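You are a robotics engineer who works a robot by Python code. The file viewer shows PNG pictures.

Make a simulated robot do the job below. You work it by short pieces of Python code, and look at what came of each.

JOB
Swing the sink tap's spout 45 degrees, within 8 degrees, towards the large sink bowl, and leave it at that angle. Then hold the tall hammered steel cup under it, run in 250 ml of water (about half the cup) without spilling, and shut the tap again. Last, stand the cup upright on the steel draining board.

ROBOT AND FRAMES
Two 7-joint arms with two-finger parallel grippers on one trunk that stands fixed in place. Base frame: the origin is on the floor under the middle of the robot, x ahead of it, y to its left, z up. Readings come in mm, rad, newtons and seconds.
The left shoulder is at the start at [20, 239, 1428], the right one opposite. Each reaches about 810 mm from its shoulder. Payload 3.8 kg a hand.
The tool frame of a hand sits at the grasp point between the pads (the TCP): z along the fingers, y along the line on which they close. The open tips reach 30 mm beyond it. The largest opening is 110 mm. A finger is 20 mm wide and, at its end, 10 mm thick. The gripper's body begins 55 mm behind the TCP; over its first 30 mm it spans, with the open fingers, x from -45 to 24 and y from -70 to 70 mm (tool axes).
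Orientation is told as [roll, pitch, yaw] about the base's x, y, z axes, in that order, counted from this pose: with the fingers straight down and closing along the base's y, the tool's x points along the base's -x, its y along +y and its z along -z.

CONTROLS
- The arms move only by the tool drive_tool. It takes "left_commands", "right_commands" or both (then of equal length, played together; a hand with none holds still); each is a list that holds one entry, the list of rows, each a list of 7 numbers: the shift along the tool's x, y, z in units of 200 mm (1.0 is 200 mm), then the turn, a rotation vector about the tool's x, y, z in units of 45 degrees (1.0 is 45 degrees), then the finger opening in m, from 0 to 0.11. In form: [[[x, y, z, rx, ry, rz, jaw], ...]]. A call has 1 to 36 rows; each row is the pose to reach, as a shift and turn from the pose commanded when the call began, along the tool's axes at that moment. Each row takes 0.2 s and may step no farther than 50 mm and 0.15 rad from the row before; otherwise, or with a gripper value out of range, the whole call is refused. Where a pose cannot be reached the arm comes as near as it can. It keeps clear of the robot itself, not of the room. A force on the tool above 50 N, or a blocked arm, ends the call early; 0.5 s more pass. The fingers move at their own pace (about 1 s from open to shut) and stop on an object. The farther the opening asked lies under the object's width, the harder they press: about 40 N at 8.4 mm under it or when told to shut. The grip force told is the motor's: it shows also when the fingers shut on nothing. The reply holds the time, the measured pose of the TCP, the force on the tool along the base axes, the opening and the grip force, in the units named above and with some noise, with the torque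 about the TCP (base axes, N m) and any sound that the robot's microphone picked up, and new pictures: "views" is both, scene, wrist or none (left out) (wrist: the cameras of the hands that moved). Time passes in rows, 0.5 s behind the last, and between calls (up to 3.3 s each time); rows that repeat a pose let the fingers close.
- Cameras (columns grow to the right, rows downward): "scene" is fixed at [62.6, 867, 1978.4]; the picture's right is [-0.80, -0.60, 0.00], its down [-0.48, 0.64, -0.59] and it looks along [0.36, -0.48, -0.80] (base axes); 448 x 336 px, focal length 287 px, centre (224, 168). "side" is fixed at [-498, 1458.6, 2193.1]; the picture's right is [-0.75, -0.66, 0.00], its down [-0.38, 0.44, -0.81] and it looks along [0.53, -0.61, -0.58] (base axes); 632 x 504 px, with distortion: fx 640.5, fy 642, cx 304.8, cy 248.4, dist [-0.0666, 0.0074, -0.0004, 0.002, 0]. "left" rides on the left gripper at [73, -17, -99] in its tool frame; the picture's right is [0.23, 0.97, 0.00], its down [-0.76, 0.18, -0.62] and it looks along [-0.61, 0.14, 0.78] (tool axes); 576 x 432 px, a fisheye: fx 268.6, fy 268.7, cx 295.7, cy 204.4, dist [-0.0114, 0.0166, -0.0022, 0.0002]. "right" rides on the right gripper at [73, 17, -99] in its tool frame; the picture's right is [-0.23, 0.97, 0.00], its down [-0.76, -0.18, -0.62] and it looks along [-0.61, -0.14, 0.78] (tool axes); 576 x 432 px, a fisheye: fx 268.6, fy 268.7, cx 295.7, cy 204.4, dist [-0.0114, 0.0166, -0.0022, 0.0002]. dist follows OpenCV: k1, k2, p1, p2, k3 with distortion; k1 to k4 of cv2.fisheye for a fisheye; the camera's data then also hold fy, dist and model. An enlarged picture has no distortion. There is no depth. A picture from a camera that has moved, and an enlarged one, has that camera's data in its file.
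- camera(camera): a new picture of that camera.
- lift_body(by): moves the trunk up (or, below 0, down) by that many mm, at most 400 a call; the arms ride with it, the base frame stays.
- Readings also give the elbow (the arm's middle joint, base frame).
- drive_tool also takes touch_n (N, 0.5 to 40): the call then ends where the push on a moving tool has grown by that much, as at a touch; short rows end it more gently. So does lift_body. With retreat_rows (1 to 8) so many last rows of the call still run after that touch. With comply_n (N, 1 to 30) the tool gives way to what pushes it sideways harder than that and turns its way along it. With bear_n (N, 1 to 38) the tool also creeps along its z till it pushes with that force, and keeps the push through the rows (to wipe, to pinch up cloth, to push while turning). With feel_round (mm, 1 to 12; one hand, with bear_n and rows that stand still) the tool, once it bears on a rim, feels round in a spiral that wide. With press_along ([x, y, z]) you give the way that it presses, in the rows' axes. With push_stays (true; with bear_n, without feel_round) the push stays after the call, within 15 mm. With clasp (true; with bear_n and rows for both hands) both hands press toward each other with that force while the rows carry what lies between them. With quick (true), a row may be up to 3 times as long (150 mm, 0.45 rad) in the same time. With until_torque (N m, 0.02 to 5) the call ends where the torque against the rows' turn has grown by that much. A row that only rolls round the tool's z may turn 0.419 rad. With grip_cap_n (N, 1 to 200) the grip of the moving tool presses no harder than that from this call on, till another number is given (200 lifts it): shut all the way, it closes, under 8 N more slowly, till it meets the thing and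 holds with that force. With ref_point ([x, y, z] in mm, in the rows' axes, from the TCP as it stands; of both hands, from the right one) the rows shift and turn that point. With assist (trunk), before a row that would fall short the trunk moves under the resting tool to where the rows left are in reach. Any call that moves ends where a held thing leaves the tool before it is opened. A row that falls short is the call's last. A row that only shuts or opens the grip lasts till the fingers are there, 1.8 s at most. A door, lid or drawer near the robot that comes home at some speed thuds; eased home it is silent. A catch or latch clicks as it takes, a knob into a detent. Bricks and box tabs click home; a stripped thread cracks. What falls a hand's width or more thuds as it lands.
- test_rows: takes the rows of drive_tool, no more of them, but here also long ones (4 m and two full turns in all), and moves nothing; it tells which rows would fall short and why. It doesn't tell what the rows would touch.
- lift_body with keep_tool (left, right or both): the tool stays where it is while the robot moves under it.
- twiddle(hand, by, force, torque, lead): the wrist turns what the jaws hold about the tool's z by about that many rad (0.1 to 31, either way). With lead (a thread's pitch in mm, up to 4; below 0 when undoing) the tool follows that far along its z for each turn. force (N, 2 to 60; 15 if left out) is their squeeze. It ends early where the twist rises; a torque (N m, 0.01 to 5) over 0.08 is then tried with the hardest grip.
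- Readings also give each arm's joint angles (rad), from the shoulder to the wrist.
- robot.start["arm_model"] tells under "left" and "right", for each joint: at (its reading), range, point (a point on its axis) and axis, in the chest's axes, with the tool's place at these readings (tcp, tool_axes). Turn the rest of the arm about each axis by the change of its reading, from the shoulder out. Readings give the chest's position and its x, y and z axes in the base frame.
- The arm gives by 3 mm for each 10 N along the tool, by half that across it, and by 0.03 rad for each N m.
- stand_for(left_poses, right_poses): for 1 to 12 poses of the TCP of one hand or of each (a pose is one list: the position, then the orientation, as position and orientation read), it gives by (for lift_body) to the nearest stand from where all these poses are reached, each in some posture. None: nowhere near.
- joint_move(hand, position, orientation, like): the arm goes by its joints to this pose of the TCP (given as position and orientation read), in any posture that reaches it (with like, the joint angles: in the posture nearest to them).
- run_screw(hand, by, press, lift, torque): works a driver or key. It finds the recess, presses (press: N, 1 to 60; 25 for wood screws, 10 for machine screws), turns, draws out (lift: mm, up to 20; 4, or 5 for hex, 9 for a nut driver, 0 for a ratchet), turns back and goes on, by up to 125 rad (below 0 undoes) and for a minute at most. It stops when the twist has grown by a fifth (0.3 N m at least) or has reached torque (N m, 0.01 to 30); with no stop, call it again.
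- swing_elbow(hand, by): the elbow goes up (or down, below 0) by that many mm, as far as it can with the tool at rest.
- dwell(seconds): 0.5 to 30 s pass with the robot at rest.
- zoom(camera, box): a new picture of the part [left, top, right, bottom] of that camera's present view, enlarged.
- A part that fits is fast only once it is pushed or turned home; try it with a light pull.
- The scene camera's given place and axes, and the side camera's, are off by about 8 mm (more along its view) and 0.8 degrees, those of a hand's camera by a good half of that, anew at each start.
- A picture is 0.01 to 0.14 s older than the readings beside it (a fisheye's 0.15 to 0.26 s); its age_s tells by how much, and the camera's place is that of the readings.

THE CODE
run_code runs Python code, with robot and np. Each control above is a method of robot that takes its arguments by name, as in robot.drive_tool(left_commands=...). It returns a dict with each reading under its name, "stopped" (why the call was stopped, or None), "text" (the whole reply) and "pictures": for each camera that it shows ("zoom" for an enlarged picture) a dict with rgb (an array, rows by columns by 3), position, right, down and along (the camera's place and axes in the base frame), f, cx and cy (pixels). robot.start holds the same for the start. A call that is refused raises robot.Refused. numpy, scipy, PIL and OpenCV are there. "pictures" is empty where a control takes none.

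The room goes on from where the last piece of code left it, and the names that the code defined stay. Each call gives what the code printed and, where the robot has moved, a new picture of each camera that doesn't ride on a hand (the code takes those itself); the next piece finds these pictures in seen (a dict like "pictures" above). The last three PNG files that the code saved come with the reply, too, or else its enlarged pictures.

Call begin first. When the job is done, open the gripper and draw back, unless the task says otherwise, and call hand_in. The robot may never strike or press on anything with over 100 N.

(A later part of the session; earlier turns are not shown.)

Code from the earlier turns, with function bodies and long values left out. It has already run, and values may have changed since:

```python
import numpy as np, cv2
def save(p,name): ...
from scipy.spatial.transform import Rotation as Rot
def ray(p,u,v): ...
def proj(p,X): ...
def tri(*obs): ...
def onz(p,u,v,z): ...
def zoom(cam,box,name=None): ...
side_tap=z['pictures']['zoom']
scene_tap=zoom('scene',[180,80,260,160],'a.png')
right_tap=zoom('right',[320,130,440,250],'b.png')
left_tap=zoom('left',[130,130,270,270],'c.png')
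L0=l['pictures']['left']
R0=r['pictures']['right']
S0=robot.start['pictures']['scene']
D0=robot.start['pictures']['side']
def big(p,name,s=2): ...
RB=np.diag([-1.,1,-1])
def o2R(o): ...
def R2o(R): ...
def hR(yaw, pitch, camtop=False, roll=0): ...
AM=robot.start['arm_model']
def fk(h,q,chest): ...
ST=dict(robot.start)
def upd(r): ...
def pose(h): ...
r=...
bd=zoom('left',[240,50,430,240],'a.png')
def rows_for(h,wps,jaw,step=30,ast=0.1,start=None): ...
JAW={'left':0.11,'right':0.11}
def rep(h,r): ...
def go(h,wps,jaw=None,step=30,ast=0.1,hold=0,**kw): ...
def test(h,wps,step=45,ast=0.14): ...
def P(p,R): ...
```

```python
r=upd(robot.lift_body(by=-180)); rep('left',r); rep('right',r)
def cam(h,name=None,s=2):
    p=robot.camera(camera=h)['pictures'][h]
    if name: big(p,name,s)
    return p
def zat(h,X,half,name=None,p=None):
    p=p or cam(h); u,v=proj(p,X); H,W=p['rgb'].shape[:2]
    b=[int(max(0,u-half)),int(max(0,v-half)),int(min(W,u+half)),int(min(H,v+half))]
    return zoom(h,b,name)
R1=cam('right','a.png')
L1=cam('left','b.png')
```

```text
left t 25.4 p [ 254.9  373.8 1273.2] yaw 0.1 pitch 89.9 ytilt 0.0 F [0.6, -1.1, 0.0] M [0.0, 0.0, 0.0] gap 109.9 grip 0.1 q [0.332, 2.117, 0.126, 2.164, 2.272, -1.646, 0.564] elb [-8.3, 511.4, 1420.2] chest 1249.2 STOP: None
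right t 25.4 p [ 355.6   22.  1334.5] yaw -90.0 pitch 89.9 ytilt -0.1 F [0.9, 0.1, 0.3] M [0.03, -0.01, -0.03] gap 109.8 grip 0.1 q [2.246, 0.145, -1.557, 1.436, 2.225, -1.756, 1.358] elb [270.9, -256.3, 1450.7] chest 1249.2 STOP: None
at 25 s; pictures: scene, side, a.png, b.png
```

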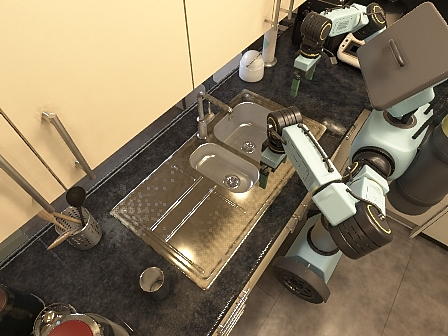

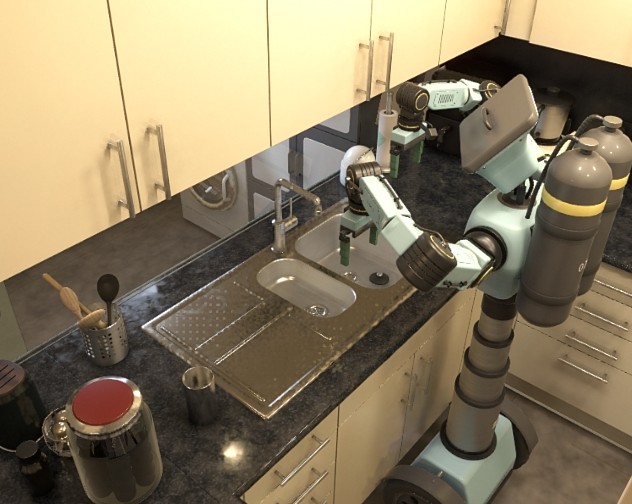

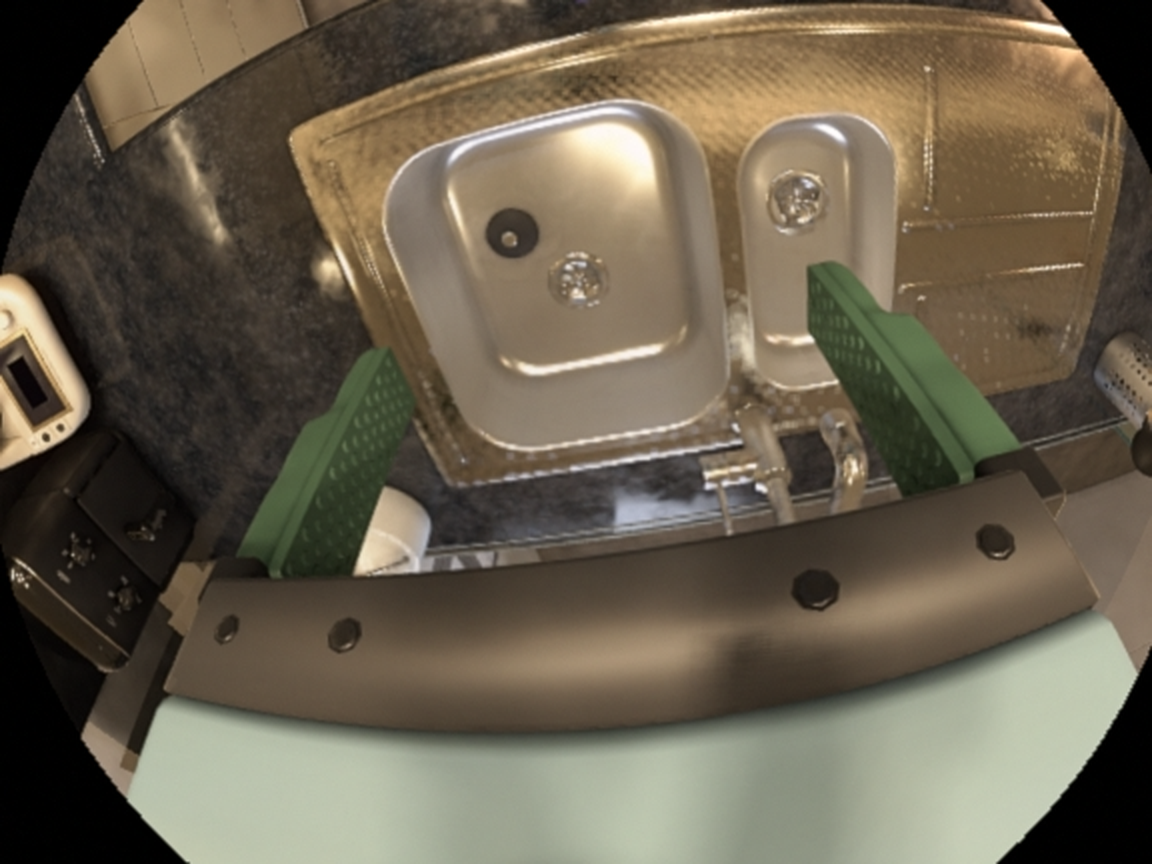

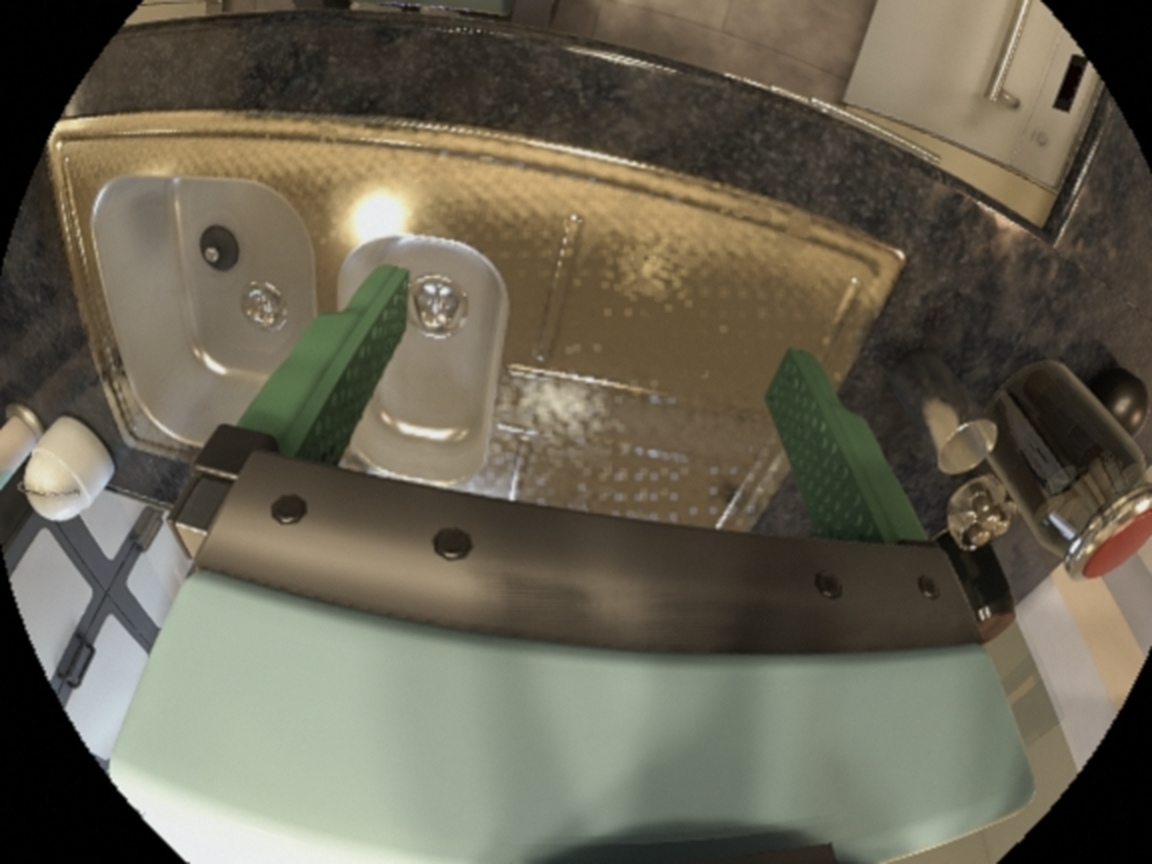

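```python
from scipy.optimize import least_squares
def ik(h,p,R,q0,chest=None,w=0.02):
    chest=np.array(ST['chest position']) if chest is None else chest
    lo,hi=np.array(AM[h]['range']).T
    def f(q):
        t,T,_=fk(h,q,chest); return np.r_[(t-p)/100,Rot.from_matrix(T@R.T).as_rotvec()*2,w*(q-q0)]
    s=least_squares(f,np.clip(q0,lo+.06,hi-.06),bounds=(lo+.05,hi-.05))
    t,T,pts=fk(h,s.x,chest); return s.x,np.linalg.norm(s.fun[:6])*100,pts
def sols(h,p,R,n=14):
    lo,hi=np.array(AM[h]['range']).T; rng=np.random.default_rng(0); out=[]
    for i in range(n):
        q,e,pts=ik(h,np.array(p,float),R,rng.uniform(lo,hi),w=0.005)
        if e<2: out.append((q,pts))
    for q,pts in sorted(out,key=lambda o:o[1][3][2]): print('  ',q.round(2),'elb',pts[3].round(0))
def follow(h,wps,q=None):
    q=np.array(ST[h+'_joint angles']) if q is None else q
    pc,Rc=pose(h)
    for p,R in wps:
        p=np.array(p,float); rv=Rot.from_matrix(Rc.T@R).as_rotvec(); em=0
        for s in np.linspace(0.1,1,10):
            q,e,pts=ik(h,pc+(p-pc)*s,Rc@Rot.from_rotvec(rv*s).as_matrix(),q); em=max(em,e)
        print(p,q.round(2),'err %.1f'%em,'elb',pts[3].round(0),'wr',pts[5].round(0)); pc,Rc=p,R
    return q
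print('lever L under');sols('left',[745,85,1062],hR(-25,10))
print('lever L top');sols('left',[745,85,1062],hR(-25,10,True))
print('cup R top');sols('right',[611,24,970],hR(35,15,True))
print('hand R top');sols('right',[400,50,1050],hR(75,15,True))
print('hand L');sols('left',[400,50,1100],hR(-75,45))
print('pick L');sols('left',[407,815,1010],hR(56,45))
```

```text
lever L under
   [ 0.85 -0.16  0.04  0.92 -2.5   0.53  2.37] elb [ 279.  189. 1062.]
   [ 0.9  -0.35  0.47  0.92  0.5  -0.64 -1.09] elb [ 278.  141. 1080.]
   [ 0.9  -0.35  0.47  0.92 -2.64  0.64  2.05] elb [ 278.  141. 1080.]
   [ 1.01  0.21 -0.85  0.92 -2.54  0.25 -2.95] elb [ 301.  284. 1096.]
   [ 1.01  0.21 -0.85  0.92 -2.54  0.25 -2.95] elb [ 301.  284. 1096.]
   [ 1.04  0.23 -0.93  0.92 -2.6   0.23 -2.81] elb [ 304.  290. 1103.]
   [ 1.11  0.27 -1.12  0.92 -2.81  0.19 -2.43] elb [ 310.  300. 1120.]
   [ 1.12  0.27 -1.14  0.92  0.3  -0.19  0.76] elb [ 311.  301. 1121.]
   [ 1.23  0.31 -1.42  0.92 -0.16 -0.18  1.48] elb [ 320.  309. 1149.]
   [ 1.66  0.13 -2.52  0.92  2.45  0.46 -0.11] elb [ 343.  265. 1253.]
lever L top
   [ 0.88 -0.   -0.31  0.92 -2.43  0.42 -0.47] elb [ 286.  231. 1064.]
   [ 0.9  -0.35  0.47  0.92 -2.64  0.64 -1.09] elb [ 278.  141. 1080.]
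   [ 0.9  -0.35  0.47  0.92 -2.64  0.64 -1.09] elb [ 278.  141. 1080.]
   [ 1.11  0.27 -1.12  0.92 -2.81  0.19  0.71] elb [ 310.  300. 1119.]
   [ 1.21  0.3  -1.36  0.92 -0.07 -0.17 -1.81] elb [ 318.  308. 1143.]
   [ 1.28  0.31 -1.53  0.92  2.81  0.19  1.75] elb [ 323.  311. 1161.]
   [ 1.43  0.29 -1.87  0.92 -0.63 -0.26 -0.79] elb [ 332.  306. 1195.]
   [ 1.66  0.13 -2.52  0.92 -0.69 -0.46 -0.11] elb [ 343.  265. 1253.]
cup R top
   [ 0.52  0.01 -0.54  1.35 -2.71  0.49 -0.16] elb [ 201. -226.  981.]
   [ 0.41 -0.35 -0.04  1.35 -2.64  0.68 -0.82] elb [ 167. -125.  984.]
   [ 0.59  0.12 -0.72  1.35 -2.81  0.44  0.14] elb [ 219. -256.  995.]
   [ 0.89  0.31 -1.24  1.35 -0.1  -0.39 -2.06] elb [ 270. -309. 1057.]
   [ 0.9   0.31 -1.26  1.35 -0.11 -0.39 -2.03] elb [ 272. -310. 1059.]
   [ 1.09  0.34 -1.57  1.35  2.81  0.44  1.6 ] elb [ 298. -317. 1104.]
   [ 1.63  0.06 -2.52  1.35 -0.49 -0.73 -0.44] elb [ 343. -241. 1243.]
hand R top
   [ 0.26  0.09 -0.44  2.02 -2.08  1.15 -0.65] elb [ 130. -255.  945.]
   [ 0.14 -0.35 -0.12  2.02 -2.3   1.56 -0.95] elb [  91. -123.  955.]
   [ 0.42  0.33 -0.67  2.02 -2.    0.88 -0.49] elb [ 166. -325.  974.]
   [ 0.52  0.44 -0.81  2.02 -1.97  0.74 -0.41] elb [ 187. -355.  998.]
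   [ 0.91  0.63 -1.3   2.02 -2.03  0.35 -0.07] elb [ 244. -406. 1087.]
   [ 1.37  0.64 -1.83  2.02  2.81  0.13  1.61] elb [ 289. -406. 1186.]
   [ 1.39  0.63 -1.86  2.02 -0.45 -0.14 -1.39] elb [ 291. -405. 1191.]
hand L
   [ 0.62  0.29 -0.41  2.14 -2.03  1.74  2.89] elb [ 224.  319. 1011.]
   [ 0.69  0.42 -0.53  2.14 -1.95  1.59  2.95] elb [ 232.  357. 1034.]
   [ 0.7   0.42 -0.53  2.14  1.19 -1.59 -0.19] elb [ 232.  358. 1035.]
   [ 0.77  0.52 -0.64  2.14  1.25 -1.47 -0.14] elb [ 237.  385. 1058.]
   [-0.99  2.49  0.83  2.14 -1.19  0.26  2.95] elb [ 257.  417. 1380.]
   [-0.99  2.49  0.83  2.14 -1.19  0.26  2.95] elb [ 257.  417. 1380.]
   [ 2.3   0.51 -2.52  2.14 -0.26  0.11  2.11] elb [ 253.  382. 1424.]
pick L
   [ 0.67  1.42 -0.84  1.03  0.98 -0.75  0.85] elb [  80.  555. 1205.]
   [ 0.78  1.43 -0.98  1.03 -2.14  0.73 -2.28] elb [  81.  556. 1211.]
   [ 1.11  1.45 -1.4   1.03 -2.08  0.68 -2.23] elb [  84.  556. 1223.]
   [ 1.57  1.44 -1.96  1.03 -2.02  0.63 -2.19] elb [  89.  556. 1237.]
   [ 1.97  1.39 -2.52  1.03  1.22 -0.55  1.02] elb [  99.  554. 1257.]
   [-1.1   1.77  0.52  1.03 -1.89  0.52 -2.11] elb [ 102.  553. 1262.]
   [ 1.78  0.62  2.24  1.03 -1.37 -0.42 -1.1 ] elb [ 267.  446. 1282.]
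   [1.82 0.65 2.3  1.03 1.71 0.37 2.02] elb [ 260.  453. 1291.]
   [ 1.97  0.78  2.52  1.03 -1.77 -0.19 -1.09] elb [ 230.  478. 1312.]
   [ 1.97  0.78  2.52  1.03 -1.77 -0.19 -1.09] elb [ 230.  478. 1312.]
at 25 s; pictures: none, as the robot has not moved
```

```python
wA=[([350,-60,1300],hR(0,60)),([380,-120,1230],hR(25,20)),([380,-120,1230],hR(25,10,False,90)),([380,-120,1230],hR(25,10,True))]
wB=[([350,-60,1300],hR(0,60)),([380,-120,1230],hR(25,20)),([380,-120,1230],hR(25,10,False,-90)),([380,-120,1230],hR(25,10,True))]
for w in (wA,wB):
    follow('right',w); 
    test('right',w,step=100,ast=0.2)
sols('right',[400,-120,1200],hR(25,10,True))
```

```text
[ 350.  -60. 1300.] [ 2.36  0.47 -1.62  2.08  1.81 -1.52  1.6 ] err 0.0 elb [ 233. -358. 1461.] wr [ 255.  -60. 1465.]
[ 380. -120. 1230.] [ 2.45  0.86 -2.19  2.46  0.77 -0.8   1.61] err 46.7 elb [ 179. -467. 1413.] wr [ 267. -194. 1328.]
[ 380. -120. 1230.] [ 1.79  1.03 -1.64  2.46  0.52 -0.91  2.95] err 62.6 elb [ 206. -499. 1289.] wr [ 278. -209. 1292.]
[ 380. -120. 1230.] [ 0.58 -0.23 -0.01  2.46  0.34 -1.84  2.95] err 62.7 elb [ 216. -162. 1003.] wr [ 278. -209. 1291.]
24 right hand would fall short: row 7, 8, 9, 10, 11, 12, 13, 14, 15, 16, 17, 18, 19, 20, 21, 22, 23, 24 (row 7: joint 4 at its end (1 is at the shoulder); short by 16.0 mm and 0.14 rad; the last pose is in reach with the trunk moved by -150.0 mm; with assist the robot looks for a place from which the rows are in reach)
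[ 350.  -60. 1300.] [ 2.36  0.47 -1.62  2.08  1.81 -1.52  1.6 ] err 0.0 elb [ 233. -358. 1461.] wr [ 255.  -60. 1465.]
[ 380. -120. 1230.] [ 2.45  0.86 -2.19  2.46  0.77 -0.8   1.61] err 46.7 elb [ 179. -467. 1413.] wr [ 267. -194. 1328.]
[ 380. -120. 1230.] [ 2.57  0.75 -2.52  2.46  0.12 -0.71  0.59] err 62.6 elb [ 175. -444. 1445.] wr [ 278. -209. 1292.]
[ 380. -120. 1230.] [ 2.57  0.75 -2.52  2.46  0.12 -0.71 -0.98] err 62.6 elb [ 175. -444. 1445.] wr [ 278. -209. 1292.]
24 right hand would fall short: row 7, 8, 9, 10, 11, 12, 13, 14, 15, 16, 17, 18, 19, 20, 21, 22, 23, 24 (row 7: joint 4 at its end (1 is at the shoulder); short by 16.0 mm and 0.14 rad; the last pose is in reach with the trunk moved by -150.0 mm; with assist the robot looks for a place from which the rows are in reach)
at 25 s; pictures: scene, side
```

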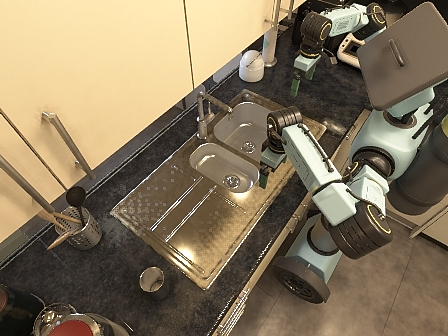

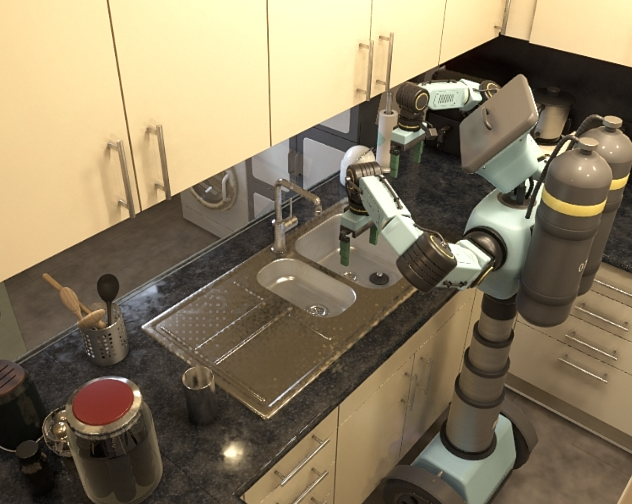

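```python
wB=[([410,-40,1250],hR(5,65)),([490,-70,1150],hR(30,25)),([500,-60,1140],hR(35,15,False,-90)),([520,-50,1130],hR(40,5,True))]
follow('right',wB); test('right',wB,step=100,ast=0.2)
wL=[([330,350,1230],hR(-10,70)),([430,290,1180],hR(-30,40))]
follow('left',wL); test('left',wL,step=100,ast=0.2)
```

```text
[ 410.  -40. 1250.] [ 2.2   0.41 -1.7   1.93  1.72 -1.42  1.41] err 0.0 elb [ 271. -340. 1426.] wr [ 330.  -47. 1422.]
[ 490.  -70. 1150.] [ 1.79  0.76 -1.89  2.21  0.42 -0.87  1.5 ] err 0.0 elb [ 269. -439. 1296.] wr [ 341. -156. 1230.]
[ 500.  -60. 1140.] [ 2.05  0.59 -2.35  2.17 -0.18 -0.78  0.62] err 0.0 elb [ 277. -401. 1359.] wr [ 350. -165. 1189.]
[ 520.  -50. 1130.] [ 2.03  0.46 -2.52  2.04 -0.62 -0.9  -0.54] err 0.0 elb [ 296. -366. 1360.] wr [ 375. -172. 1147.]
25 every row is in reach
[ 330.  350. 1230.] [ 0.2   2.    0.17  2.27  1.96 -1.27  0.54] err 0.0 elb [  20.  531. 1391.] wr [ 266.  361. 1409.]
[ 430.  290. 1180.] [-0.22  1.88  0.27  2.28  1.48 -0.57  0.44] err 0.0 elb [  71.  545. 1345.] wr [ 304.  363. 1302.]
6 every row is in reach
at 25 s; pictures: scene, side
```

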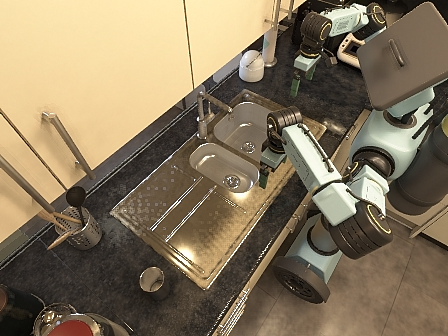

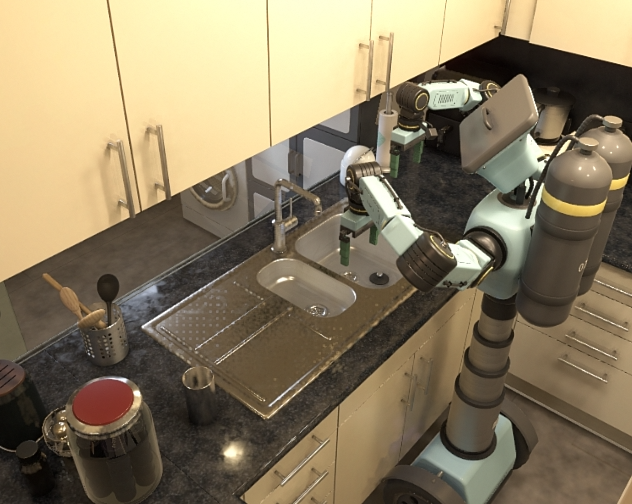

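```python
go('right',wB[:2],step=30,ast=0.1,hold=1)
R2=cam('right','a.png')
R2z=zat('right',[680,130,1070],110,'b.png',R2)
```

```text
right t 28.7 p [ 490.9  -70.1 1148.1] yaw 29.9 pitch 24.9 ytilt -0.0 F [0.4, -0.2, 0.5] M [-0.04, -0.01, -0.01] gap 109.8 grip 0.1 q [1.805, 0.749, -1.906, 2.21, 0.403, -0.869, 1.524] elb [269.4, -438.2, 1297.6] chest 1248.9 STOP: None
    ["right joints allow a turn about the tool's z of: [3.316, -5.236]"]
at 29 s; pictures: scene, side, a.png, b.png
```

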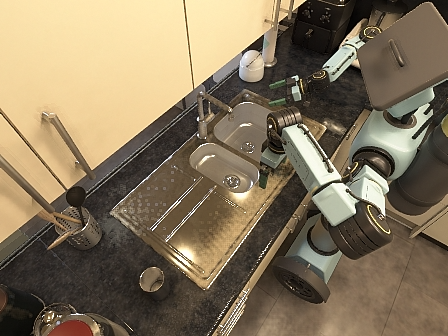

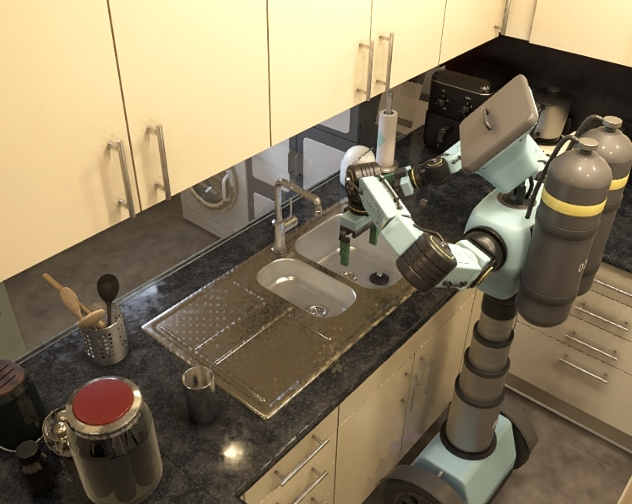

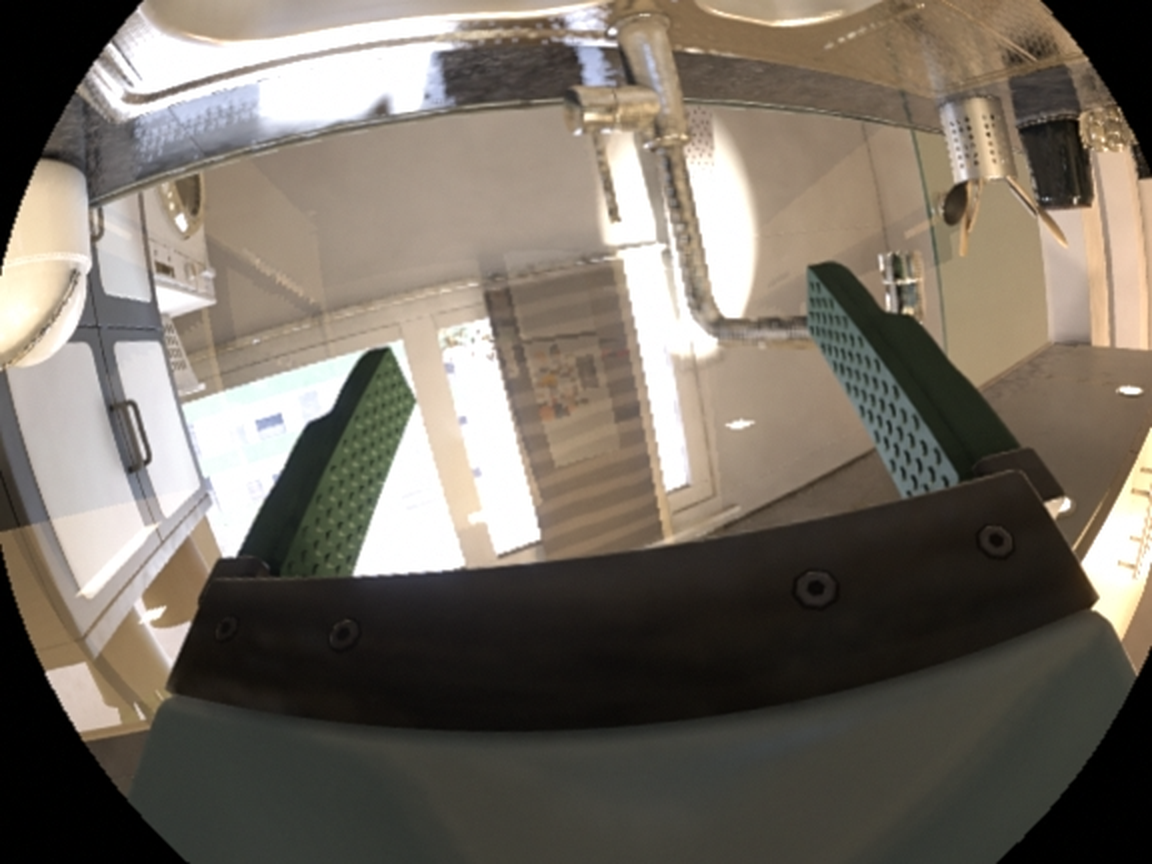

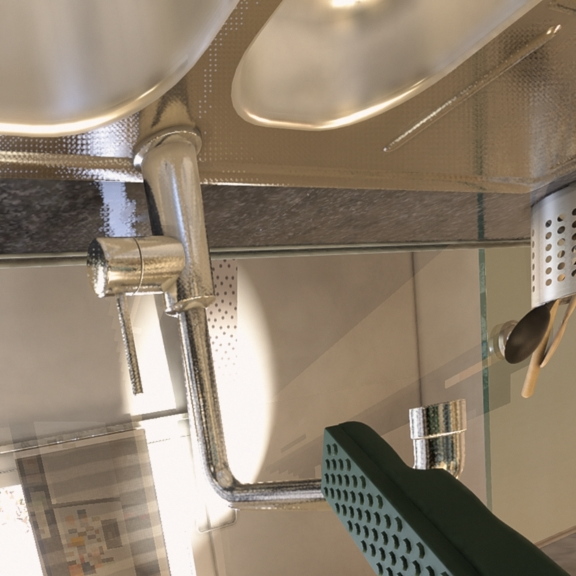

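```python
print('levertip',tri((right_tap,135,391),(R2z,138,393)))
print('nozzle',tri((right_tap,288,138),(R2z,437,404)))
print('base',tri((right_tap,182,220),(R2z,168,152),(left_tap,297,298)))
go('right',[([500,-60,1140],hR(35,15,False,-90)),([520,-50,1130],hR(45,0,True))],step=30,ast=0.12,hold=1)
R3=cam('right','a.png')
R3z=zat('right',[680,130,1070],130,'b.png',R3)
R3l=zat('right',[757,90,1025],45,'c.png',R3)
```

```text
levertip (array([ 753.1,   83.8, 1079.4]), [4.2, 4.2])
nozzle (array([ 560.9,  164.8, 1134.8]), [3.7, 3.7])
base (array([748.9, 148.6, 903.3]), [4.4, 4.0, 0.6])
right t 34.7 p [ 520.1  -49.9 1130.2] yaw 45.0 pitch 0.0 ytilt 0.1 F [-0.4, 0.1, -1.0] M [0.02, -0.03, 0.02] gap 109.8 grip 0.2 q [1.731, 0.688, -2.171, 1.986, -0.815, -0.695, -0.716] elb [283.9, -423.5, 1275.4] chest 1249.3 STOP: None
    ["right joints allow a turn about the tool's z of: [6.283, -2.618]"]
at 35 s; pictures: scene, side, a.png, b.png, c.png
```

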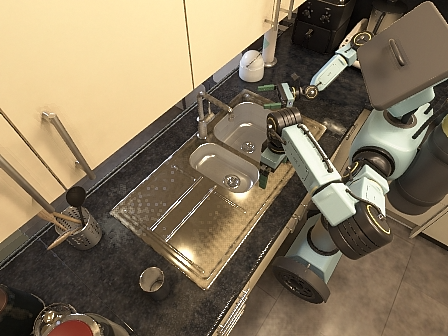

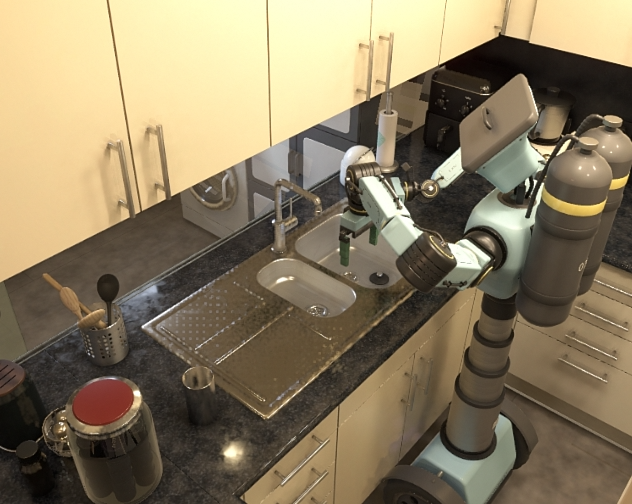

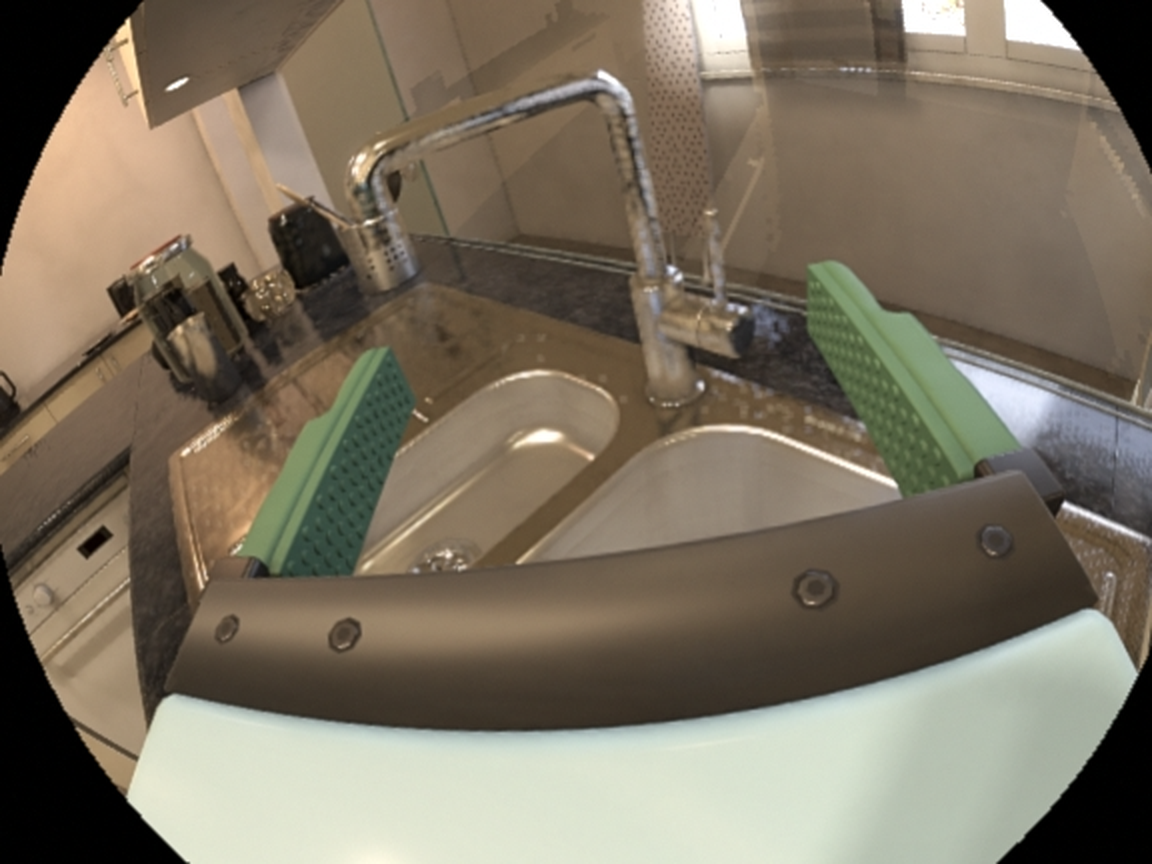

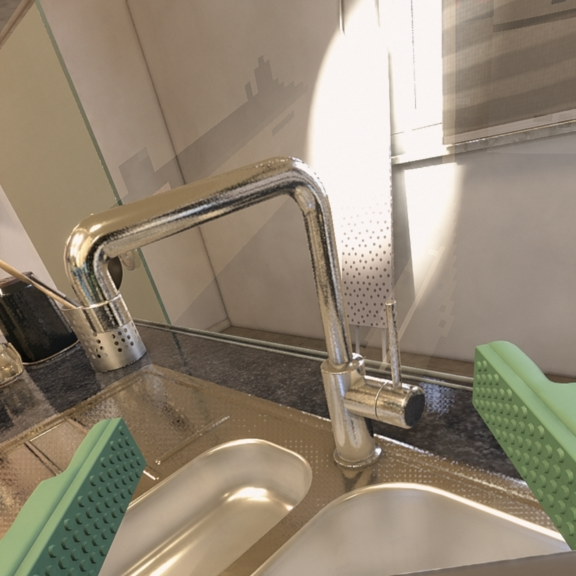

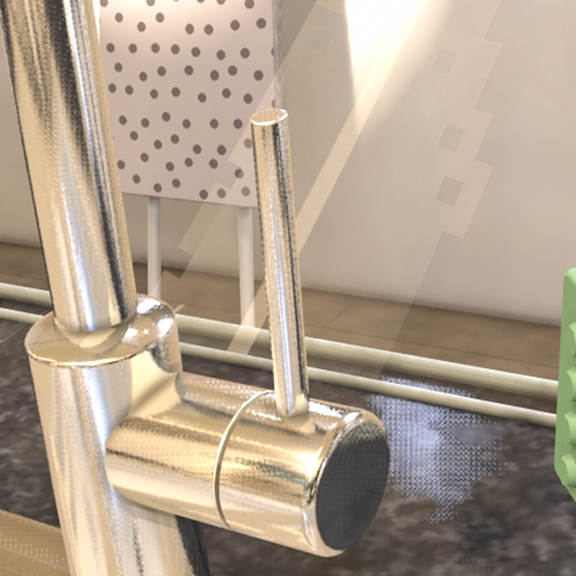

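```python
R3n=zat('right',[562,164,1150],45,'a.png',R3)
go('left',[([330,350,1230],hR(-10,70)),([470,290,1170],hR(-35,35))],step=30,ast=0.1,hold=1)
L2=cam('left','b.png')
L2z=zat('left',[680,130,1070],130,'c.png',L2)
```

```text
left t 37.7 p [ 470.1  289.7 1169.4] yaw -34.8 pitch 35.0 ytilt 0.1 F [0.5, -0.3, 0.8] M [0.0, 0.02, -0.01] gap 109.9 grip 0.1 q [-0.456, 1.932, 0.37, 2.135, 1.618, -0.354, 0.202] elb [100.8, 536.1, 1351.5] chest 1249.3 STOP: None
    ["left joints allow a turn about the tool's z of: [3.142, -3.84]"]
at 38 s; pictures: scene, side, a.png, b.png, c.png
```

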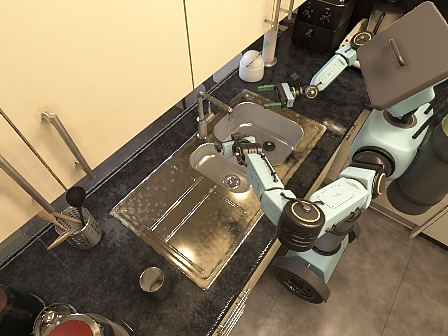

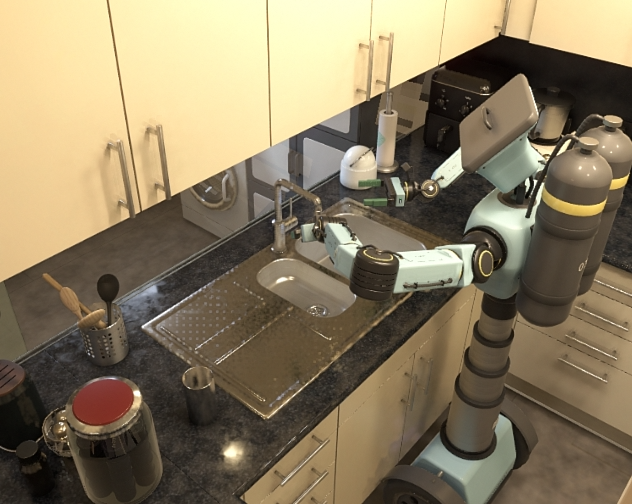

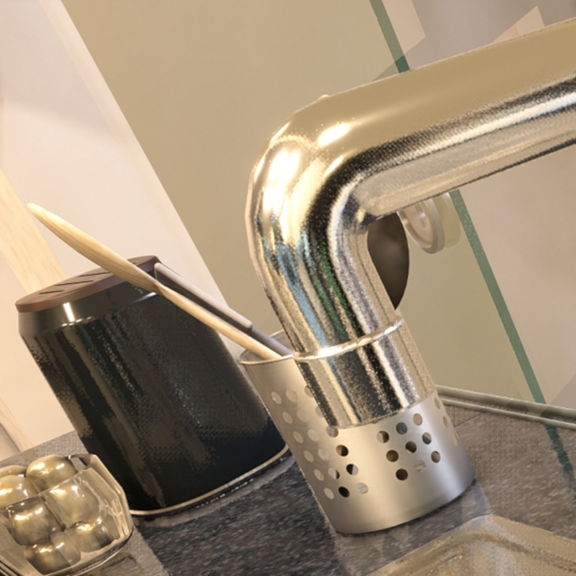

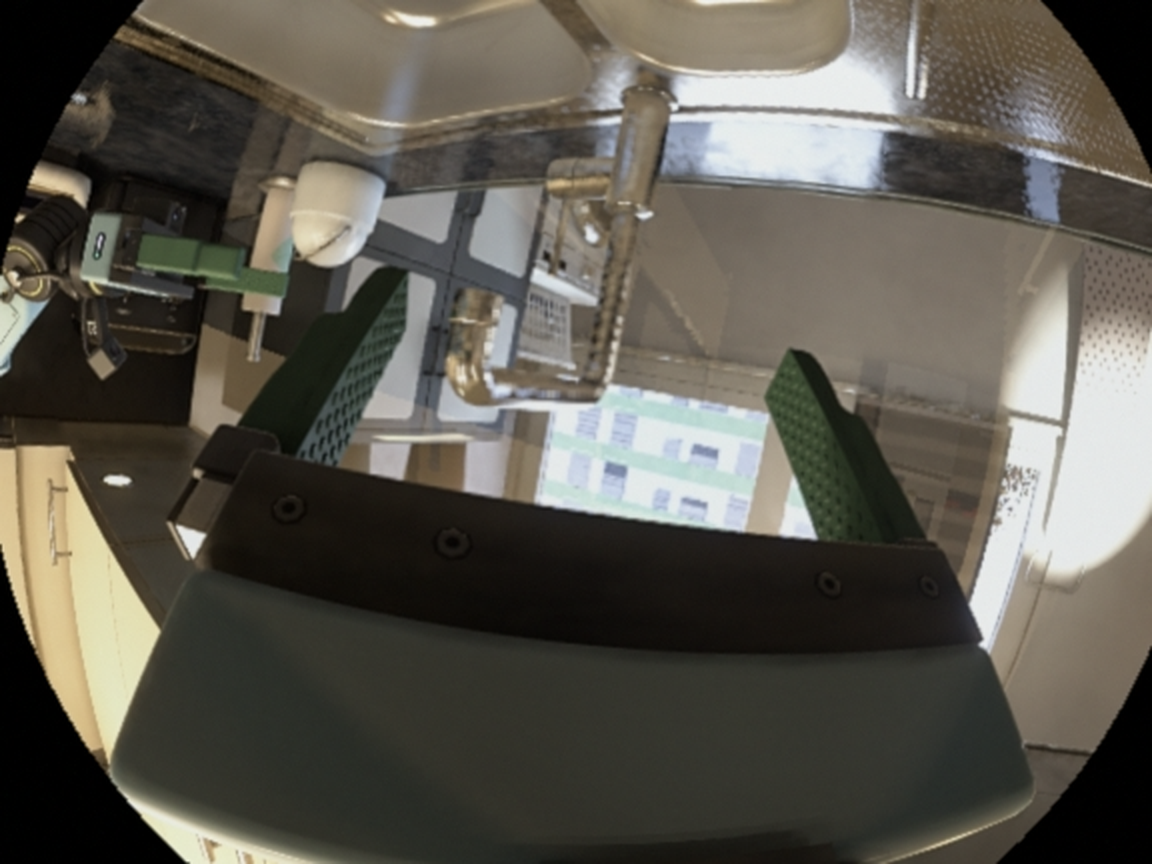

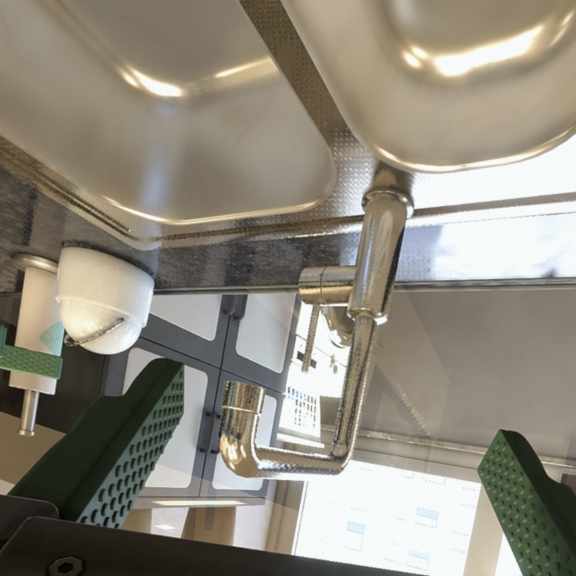

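```python
OBS={
 'base':[('side',side_tap,185,413),('scene',scene_tap,151,231),('right',right_tap,181,221),('left',left_tap,297,298),('right',R2z,168,153),('right',R3z,357,453),('left',L2z,388,204)],
 'btop':[('side',side_tap,182,299),('scene',scene_tap,146,164),('right',right_tap,215,313),('left',left_tap,253,383),('right',R2z,190,303),('right',R3l,100,330),('left',L2z,367,314)],
 'ltip':[('side',side_tap,235,202),('scene',scene_tap,178,91),('right',right_tap,135,391),('right',R2z,138,393),('right',R3l,269,117),('left',L2z,305,371)],
 'lbase':[('side',side_tap,236,282),('scene',scene_tap,181,143),('right',right_tap,116,320),('right',R3l,292,409)],
 'nring':[('side',side_tap,348,252),('right',R2z,438,435),('right',R3n,349,336),('left',L2z,242,410),('right',right_tap,297,157)],
 'nbot':[('side',side_tap,350,270),('right',R2z,437,404),('right',R3n,379,406),('left',L2z,245,385),('right',right_tap,288,139)],
}
def corr(c,p):
    if c not in CAL: return p
    x=CAL[c]; B=np.column_stack([p['right'],p['down'],p['along']]); B2=B@Rot.from_rotvec(x[:3]).as_matrix()
    q=dict(p); q['position']=np.array(p['position'])+B@x[3:]; q['right'],q['down'],q['along']=B2.T; return q
CAL={}
def bundle(OBS):
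    cams=['left','right','side','scene']; names=list(OBS)
    X0=np.concatenate([tri(*[o[1:] for o in OBS[n]])[0] for n in names])
    def f(x):
        for i,c in enumerate(cams): CAL[c]=x[6*i:6*i+6]
        res=[]
        for j,n in enumerate(names):
            X=x[24+3*j:27+3*j]
            for c,p,u,v in OBS[n]:
                o,d=ray(corr(c,p),u,v); e=np.cross(X-o,d); res+=list(e/(0.6+0.0015*np.linalg.norm(X-o)))
        for i,c in enumerate(cams):
            s=0.55 if i<2 else 1; res+=list(x[6*i:6*i+3]/(0.010*s))+list(x[6*i+3:6*i+6]/(6*s))
        return np.array(res)
    s=least_squares(f,np.r_[np.zeros(24),X0],x_scale=np.r_[np.tile([.01]*3+[5]*3,4),np.ones(len(X0))]); f(s.x)
    out={}
    for j,n in enumerate(names):
        X=s.x[24+3*j:27+3*j]; out[n]=X
        print(n,X.round(1),[round(float(np.linalg.norm(np.cross(X-ray(corr(c,p),u,v)[0],ray(corr(c,p),u,v)[1]))),1) for c,p,u,v in OBS[n]])
    for c in cams: print(c,np.degrees(CAL[c][:3]).round(2),CAL[c][3:].round(1))
    return out
PT=bundle(OBS)
AX=(PT['base']+PT['btop'])[:2]/2; d=(PT['nring']+PT['nbot'])[:2]/2-AX
print(AX,np.linalg.norm(d),np.degrees(np.arctan2(d[1],d[0])))
```

```text
base [748.1 144.3 904.9] [0.7, 1.2, 1.6, 0.3, 1.4, 1.6, 0.3]
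btop [ 748.2  144.1 1015.7] [1.6, 0.9, 1.4, 0.6, 2.0, 0.9, 0.5]
ltip [ 748.4   81.9 1079.2] [0.7, 0.9, 2.0, 1.2, 1.1, 0.6]
lbase [ 748.2   81.4 1005.1] [1.7, 2.3, 1.7, 0.4]
nring [ 563.2  162.  1146.7] [0.6, 1.1, 0.8, 0.6, 1.7]
nbot [ 562.4  161.7 1130.8] [0.5, 0.5, 0.6, 0.6, 1.2]
left [-0.12 -0.04  0.12] [-4.4 -1.6 -0.9]
right [ 0.14  0.38 -0.53] [-3.9 -1.4  8. ]
side [ 0.14  0.34 -0.06] [ 1.  -0.4  0. ]
scene [-0.26 -0.25 -0.19] [-1.4  1.3 -0. ]
[748.15018967 144.18276511] 186.19455623153695 174.56112326031027
at 38 s; pictures: none, as the robot has not moved
```

```python
go('left',[([400,480,1170],hR(10,45))],step=30,ast=0.1)
A0=174.6; RS=186.2
def noz(a,z=1143): return np.array([AX[0]+RS*np.cos(np.radians(a)),AX[1]+RS*np.sin(np.radians(a)),z])
Rg=hR(12,5,True); pre=noz(A0)-Rg[:,2]*75
w=[(pre,Rg),(noz(A0),Rg)]+[(noz(A0+a),hR(12+a,5,True)) for a in (15,30,45)]
follow('right',w); test('right',w)
```

```text
left t 40.0 p [ 398.6  479.5 1170.6] yaw 9.8 pitch 44.9 ytilt -0.3 F [-0.2, -0.2, 0.5] M [0.0, 0.01, -0.01] gap 109.9 grip 0.0 q [-0.164, 1.201, 0.616, 2.204, 1.072, -1.464, 0.541] elb [25.1, 546.3, 1148.1] chest 1249.3 STOP: None
    ["left joints allow a turn about the tool's z of: [3.665, -2.793]"]
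[ 489.69464283  146.17169374 1149.53668071] [ 1.7  -0.13 -1.94  1.7   0.17 -1.54 -1.18] err 0.0 elb [ 335. -169. 1278.] wr [ 305.  107. 1166.]
[ 562.77655186  161.70573305 1143.        ] [ 1.66 -0.18 -1.96  1.38  0.15 -1.29 -1.2 ] err 0.0 elb [ 332. -154. 1265.] wr [ 378.  122. 1160.]
[ 564.55772757  113.13042447 1143.        ] [ 1.71  0.09 -2.01  1.63 -0.04 -1.03 -1.12] err 0.0 elb [ 342. -241. 1281.] wr [ 396.   27. 1160.]
[ 578.85042617   66.67128159 1143.        ] [ 1.68  0.33 -2.    1.66 -0.36 -0.62 -0.99] err 0.0 elb [ 334. -316. 1273.] wr [ 438.  -60. 1160.]
[ 604.68062387   25.49441822 1143.        ] [ 1.36  0.49 -1.53  1.47 -0.83  0.02 -0.92] err 0.0 elb [ 313. -363. 1188.] wr [ 502. -133. 1160.]
13 every row is in reach
at 40 s; pictures: scene, side
```

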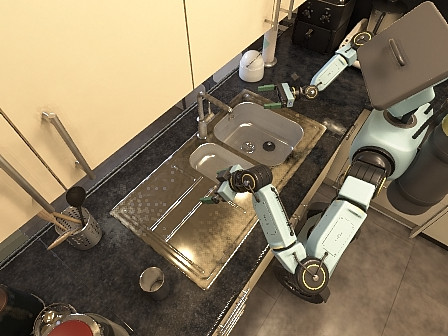

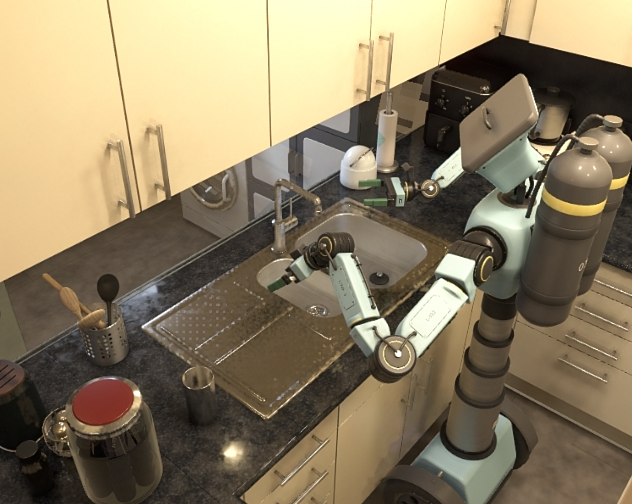

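```python
Y0=4
Rg=hR(Y0,5,True); pre=noz(A0)-Rg[:,2]*75
go('right',[([480,60,1145],hR(20,5,True)),(pre,Rg)],jaw=0.07,step=25,ast=0.08,hold=2)
R4=cam('right','a.png')
R4n=zat('right',[600,155,1140],80,'b.png',R4)
for n in ('nring','nbot','btop','ltip','base'): print(n,proj(corr('right',R4n),PT[n]).round(0))
```

```text
right t 42.6 p [ 488.8  156.  1150.2] yaw 4.0 pitch 5.1 ytilt 0.2 F [0.3, -0.2, -0.2] M [0.0, 0.03, -0.01] gap 70.2 grip 0.1 q [1.67, -0.232, -1.904, 1.576, 0.232, -1.665, -1.208] elb [326.2, -139.1, 1265.8] chest 1245.6 STOP: None
    ["right joints allow a turn about the tool's z of: [3.491, -1.396]"]
nring [257. 381.]
nbot [271. 444.]
btop [360. 433.]
ltip [488. 283.]
base [381. 593.]
at 43 s; pictures: scene, side, a.png, b.png
```

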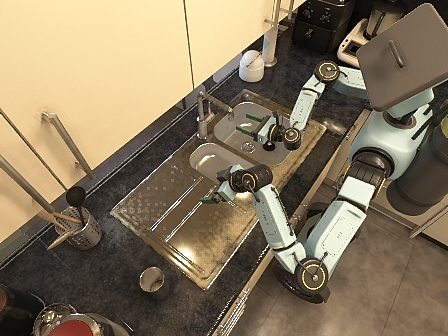

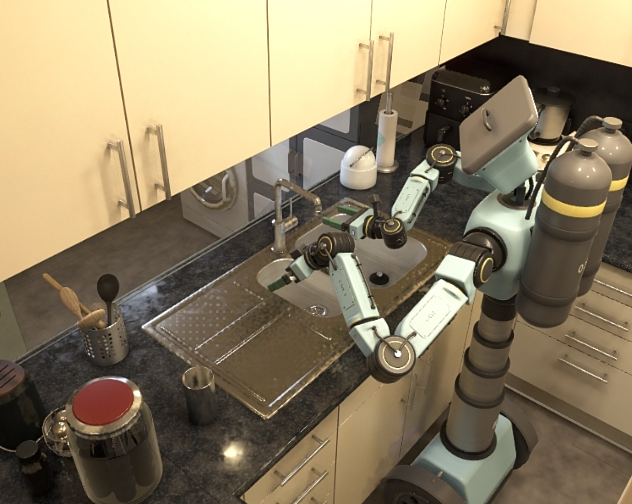

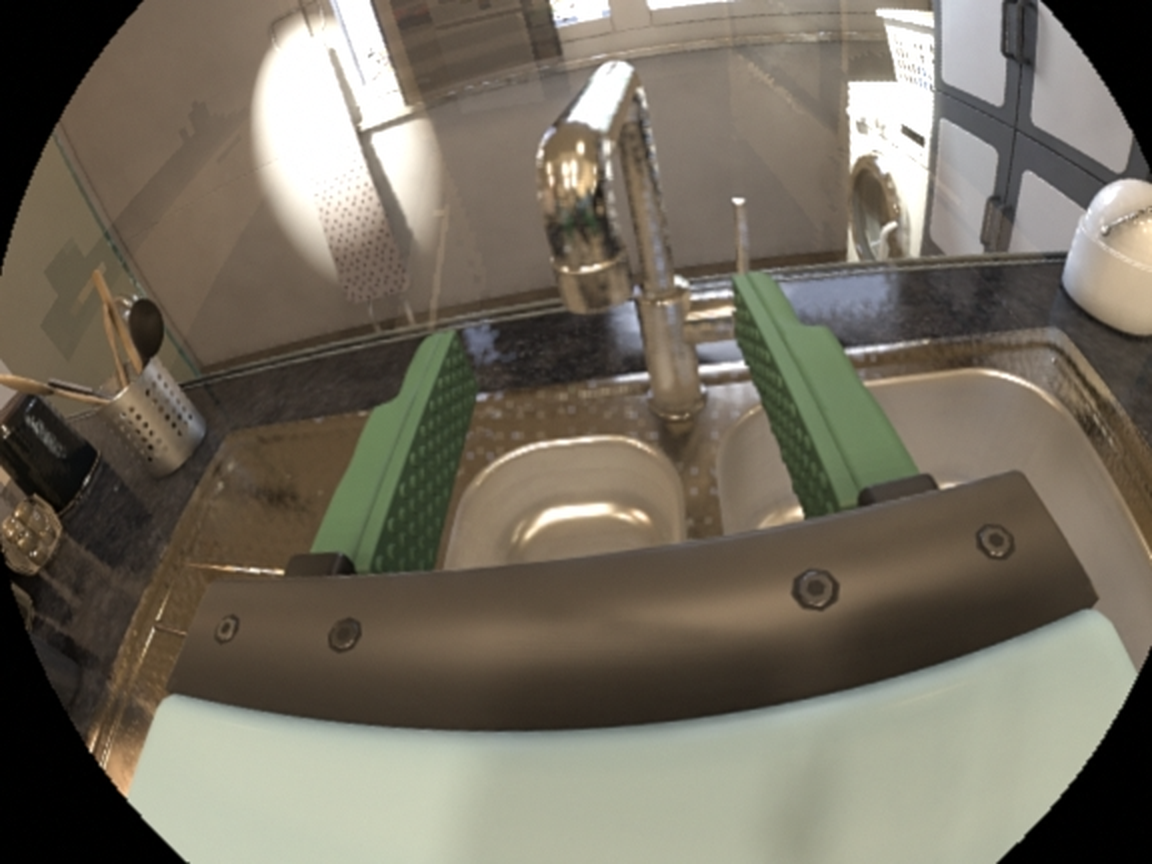

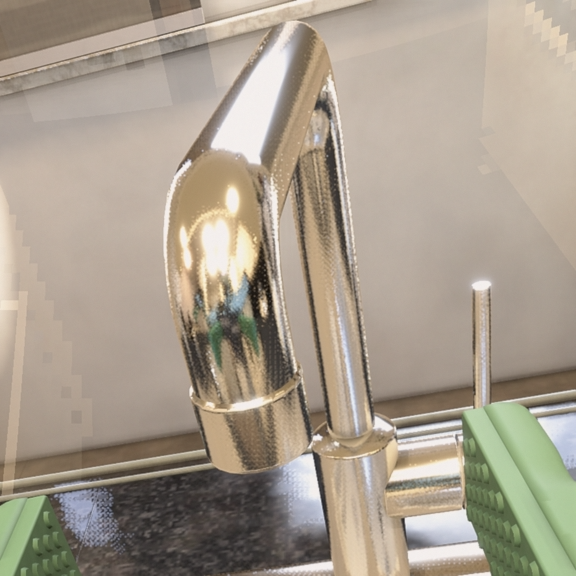

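```python
OBS['nring'].append(('right',R4n,246,383));OBS['nbot'].append(('right',R4n,262,447));OBS['btop'].append(('right',R4n,354,435));OBS['ltip'].append(('right',R4n,482,286))
PT=bundle(OBS)
AX=(PT['base']+PT['btop'])[:2]/2; d=(PT['nring']+PT['nbot'])[:2]/2-AX
RS=np.linalg.norm(d);A0=np.degrees(np.arctan2(d[1],d[0]));print(AX,RS,A0)
go('right',[(noz(A0,1142),Rg)],step=12,touch_n=5,hold=1)
R5=cam('right','a.png')
```

```text
base [750.2 145.6 902.9] [0.9, 1.5, 1.8, 0.7, 1.7, 2.0, 0.2]
btop [ 750.   145.9 1014.4] [1.5, 1.2, 1.2, 0.6, 1.8, 1.2, 0.7, 0.9]
ltip [ 750.3   83.2 1078.4] [0.9, 0.6, 1.8, 1.0, 1.2, 0.6, 0.6]
lbase [ 750.6   82.4 1003.6] [1.9, 2.5, 1.3, 0.4]
nring [ 563.4  163.9 1146.6] [1.0, 1.3, 0.8, 0.5, 2.5, 0.3]
nbot [ 562.6  163.6 1130.4] [0.1, 0.8, 0.5, 0.7, 1.9, 0.2]
left [-0.13  0.04  0.09] [-2.7 -1.4 -2.3]
right [ 0.09  0.45 -0.62] [-3.8 -1.4  6.5]
side [ 0.11  0.28 -0.06] [ 1.1 -0.4 -0.2]
scene [-0.29 -0.32 -0.22] [-1.8  1.5 -0.2]
[750.08346031 145.77498945] 187.91526835885324 174.5027693282815
right t 46.1 p [ 560.5  163.6 1140.6] yaw 4.1 pitch 4.9 ytilt -0.4 F [-0.1, 0.3, -0.1] M [0.01, -0.02, -0.03] gap 70.2 grip 0.0 q [1.634, -0.26, -1.939, 1.29, 0.209, -1.415, -1.222] elb [326.4, -131.2, 1257.8] chest 1245.3 STOP: None
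    ["right joints allow a turn about the tool's z of: [3.491, -2.094]"]
at 46 s; pictures: scene, side, a.png
```

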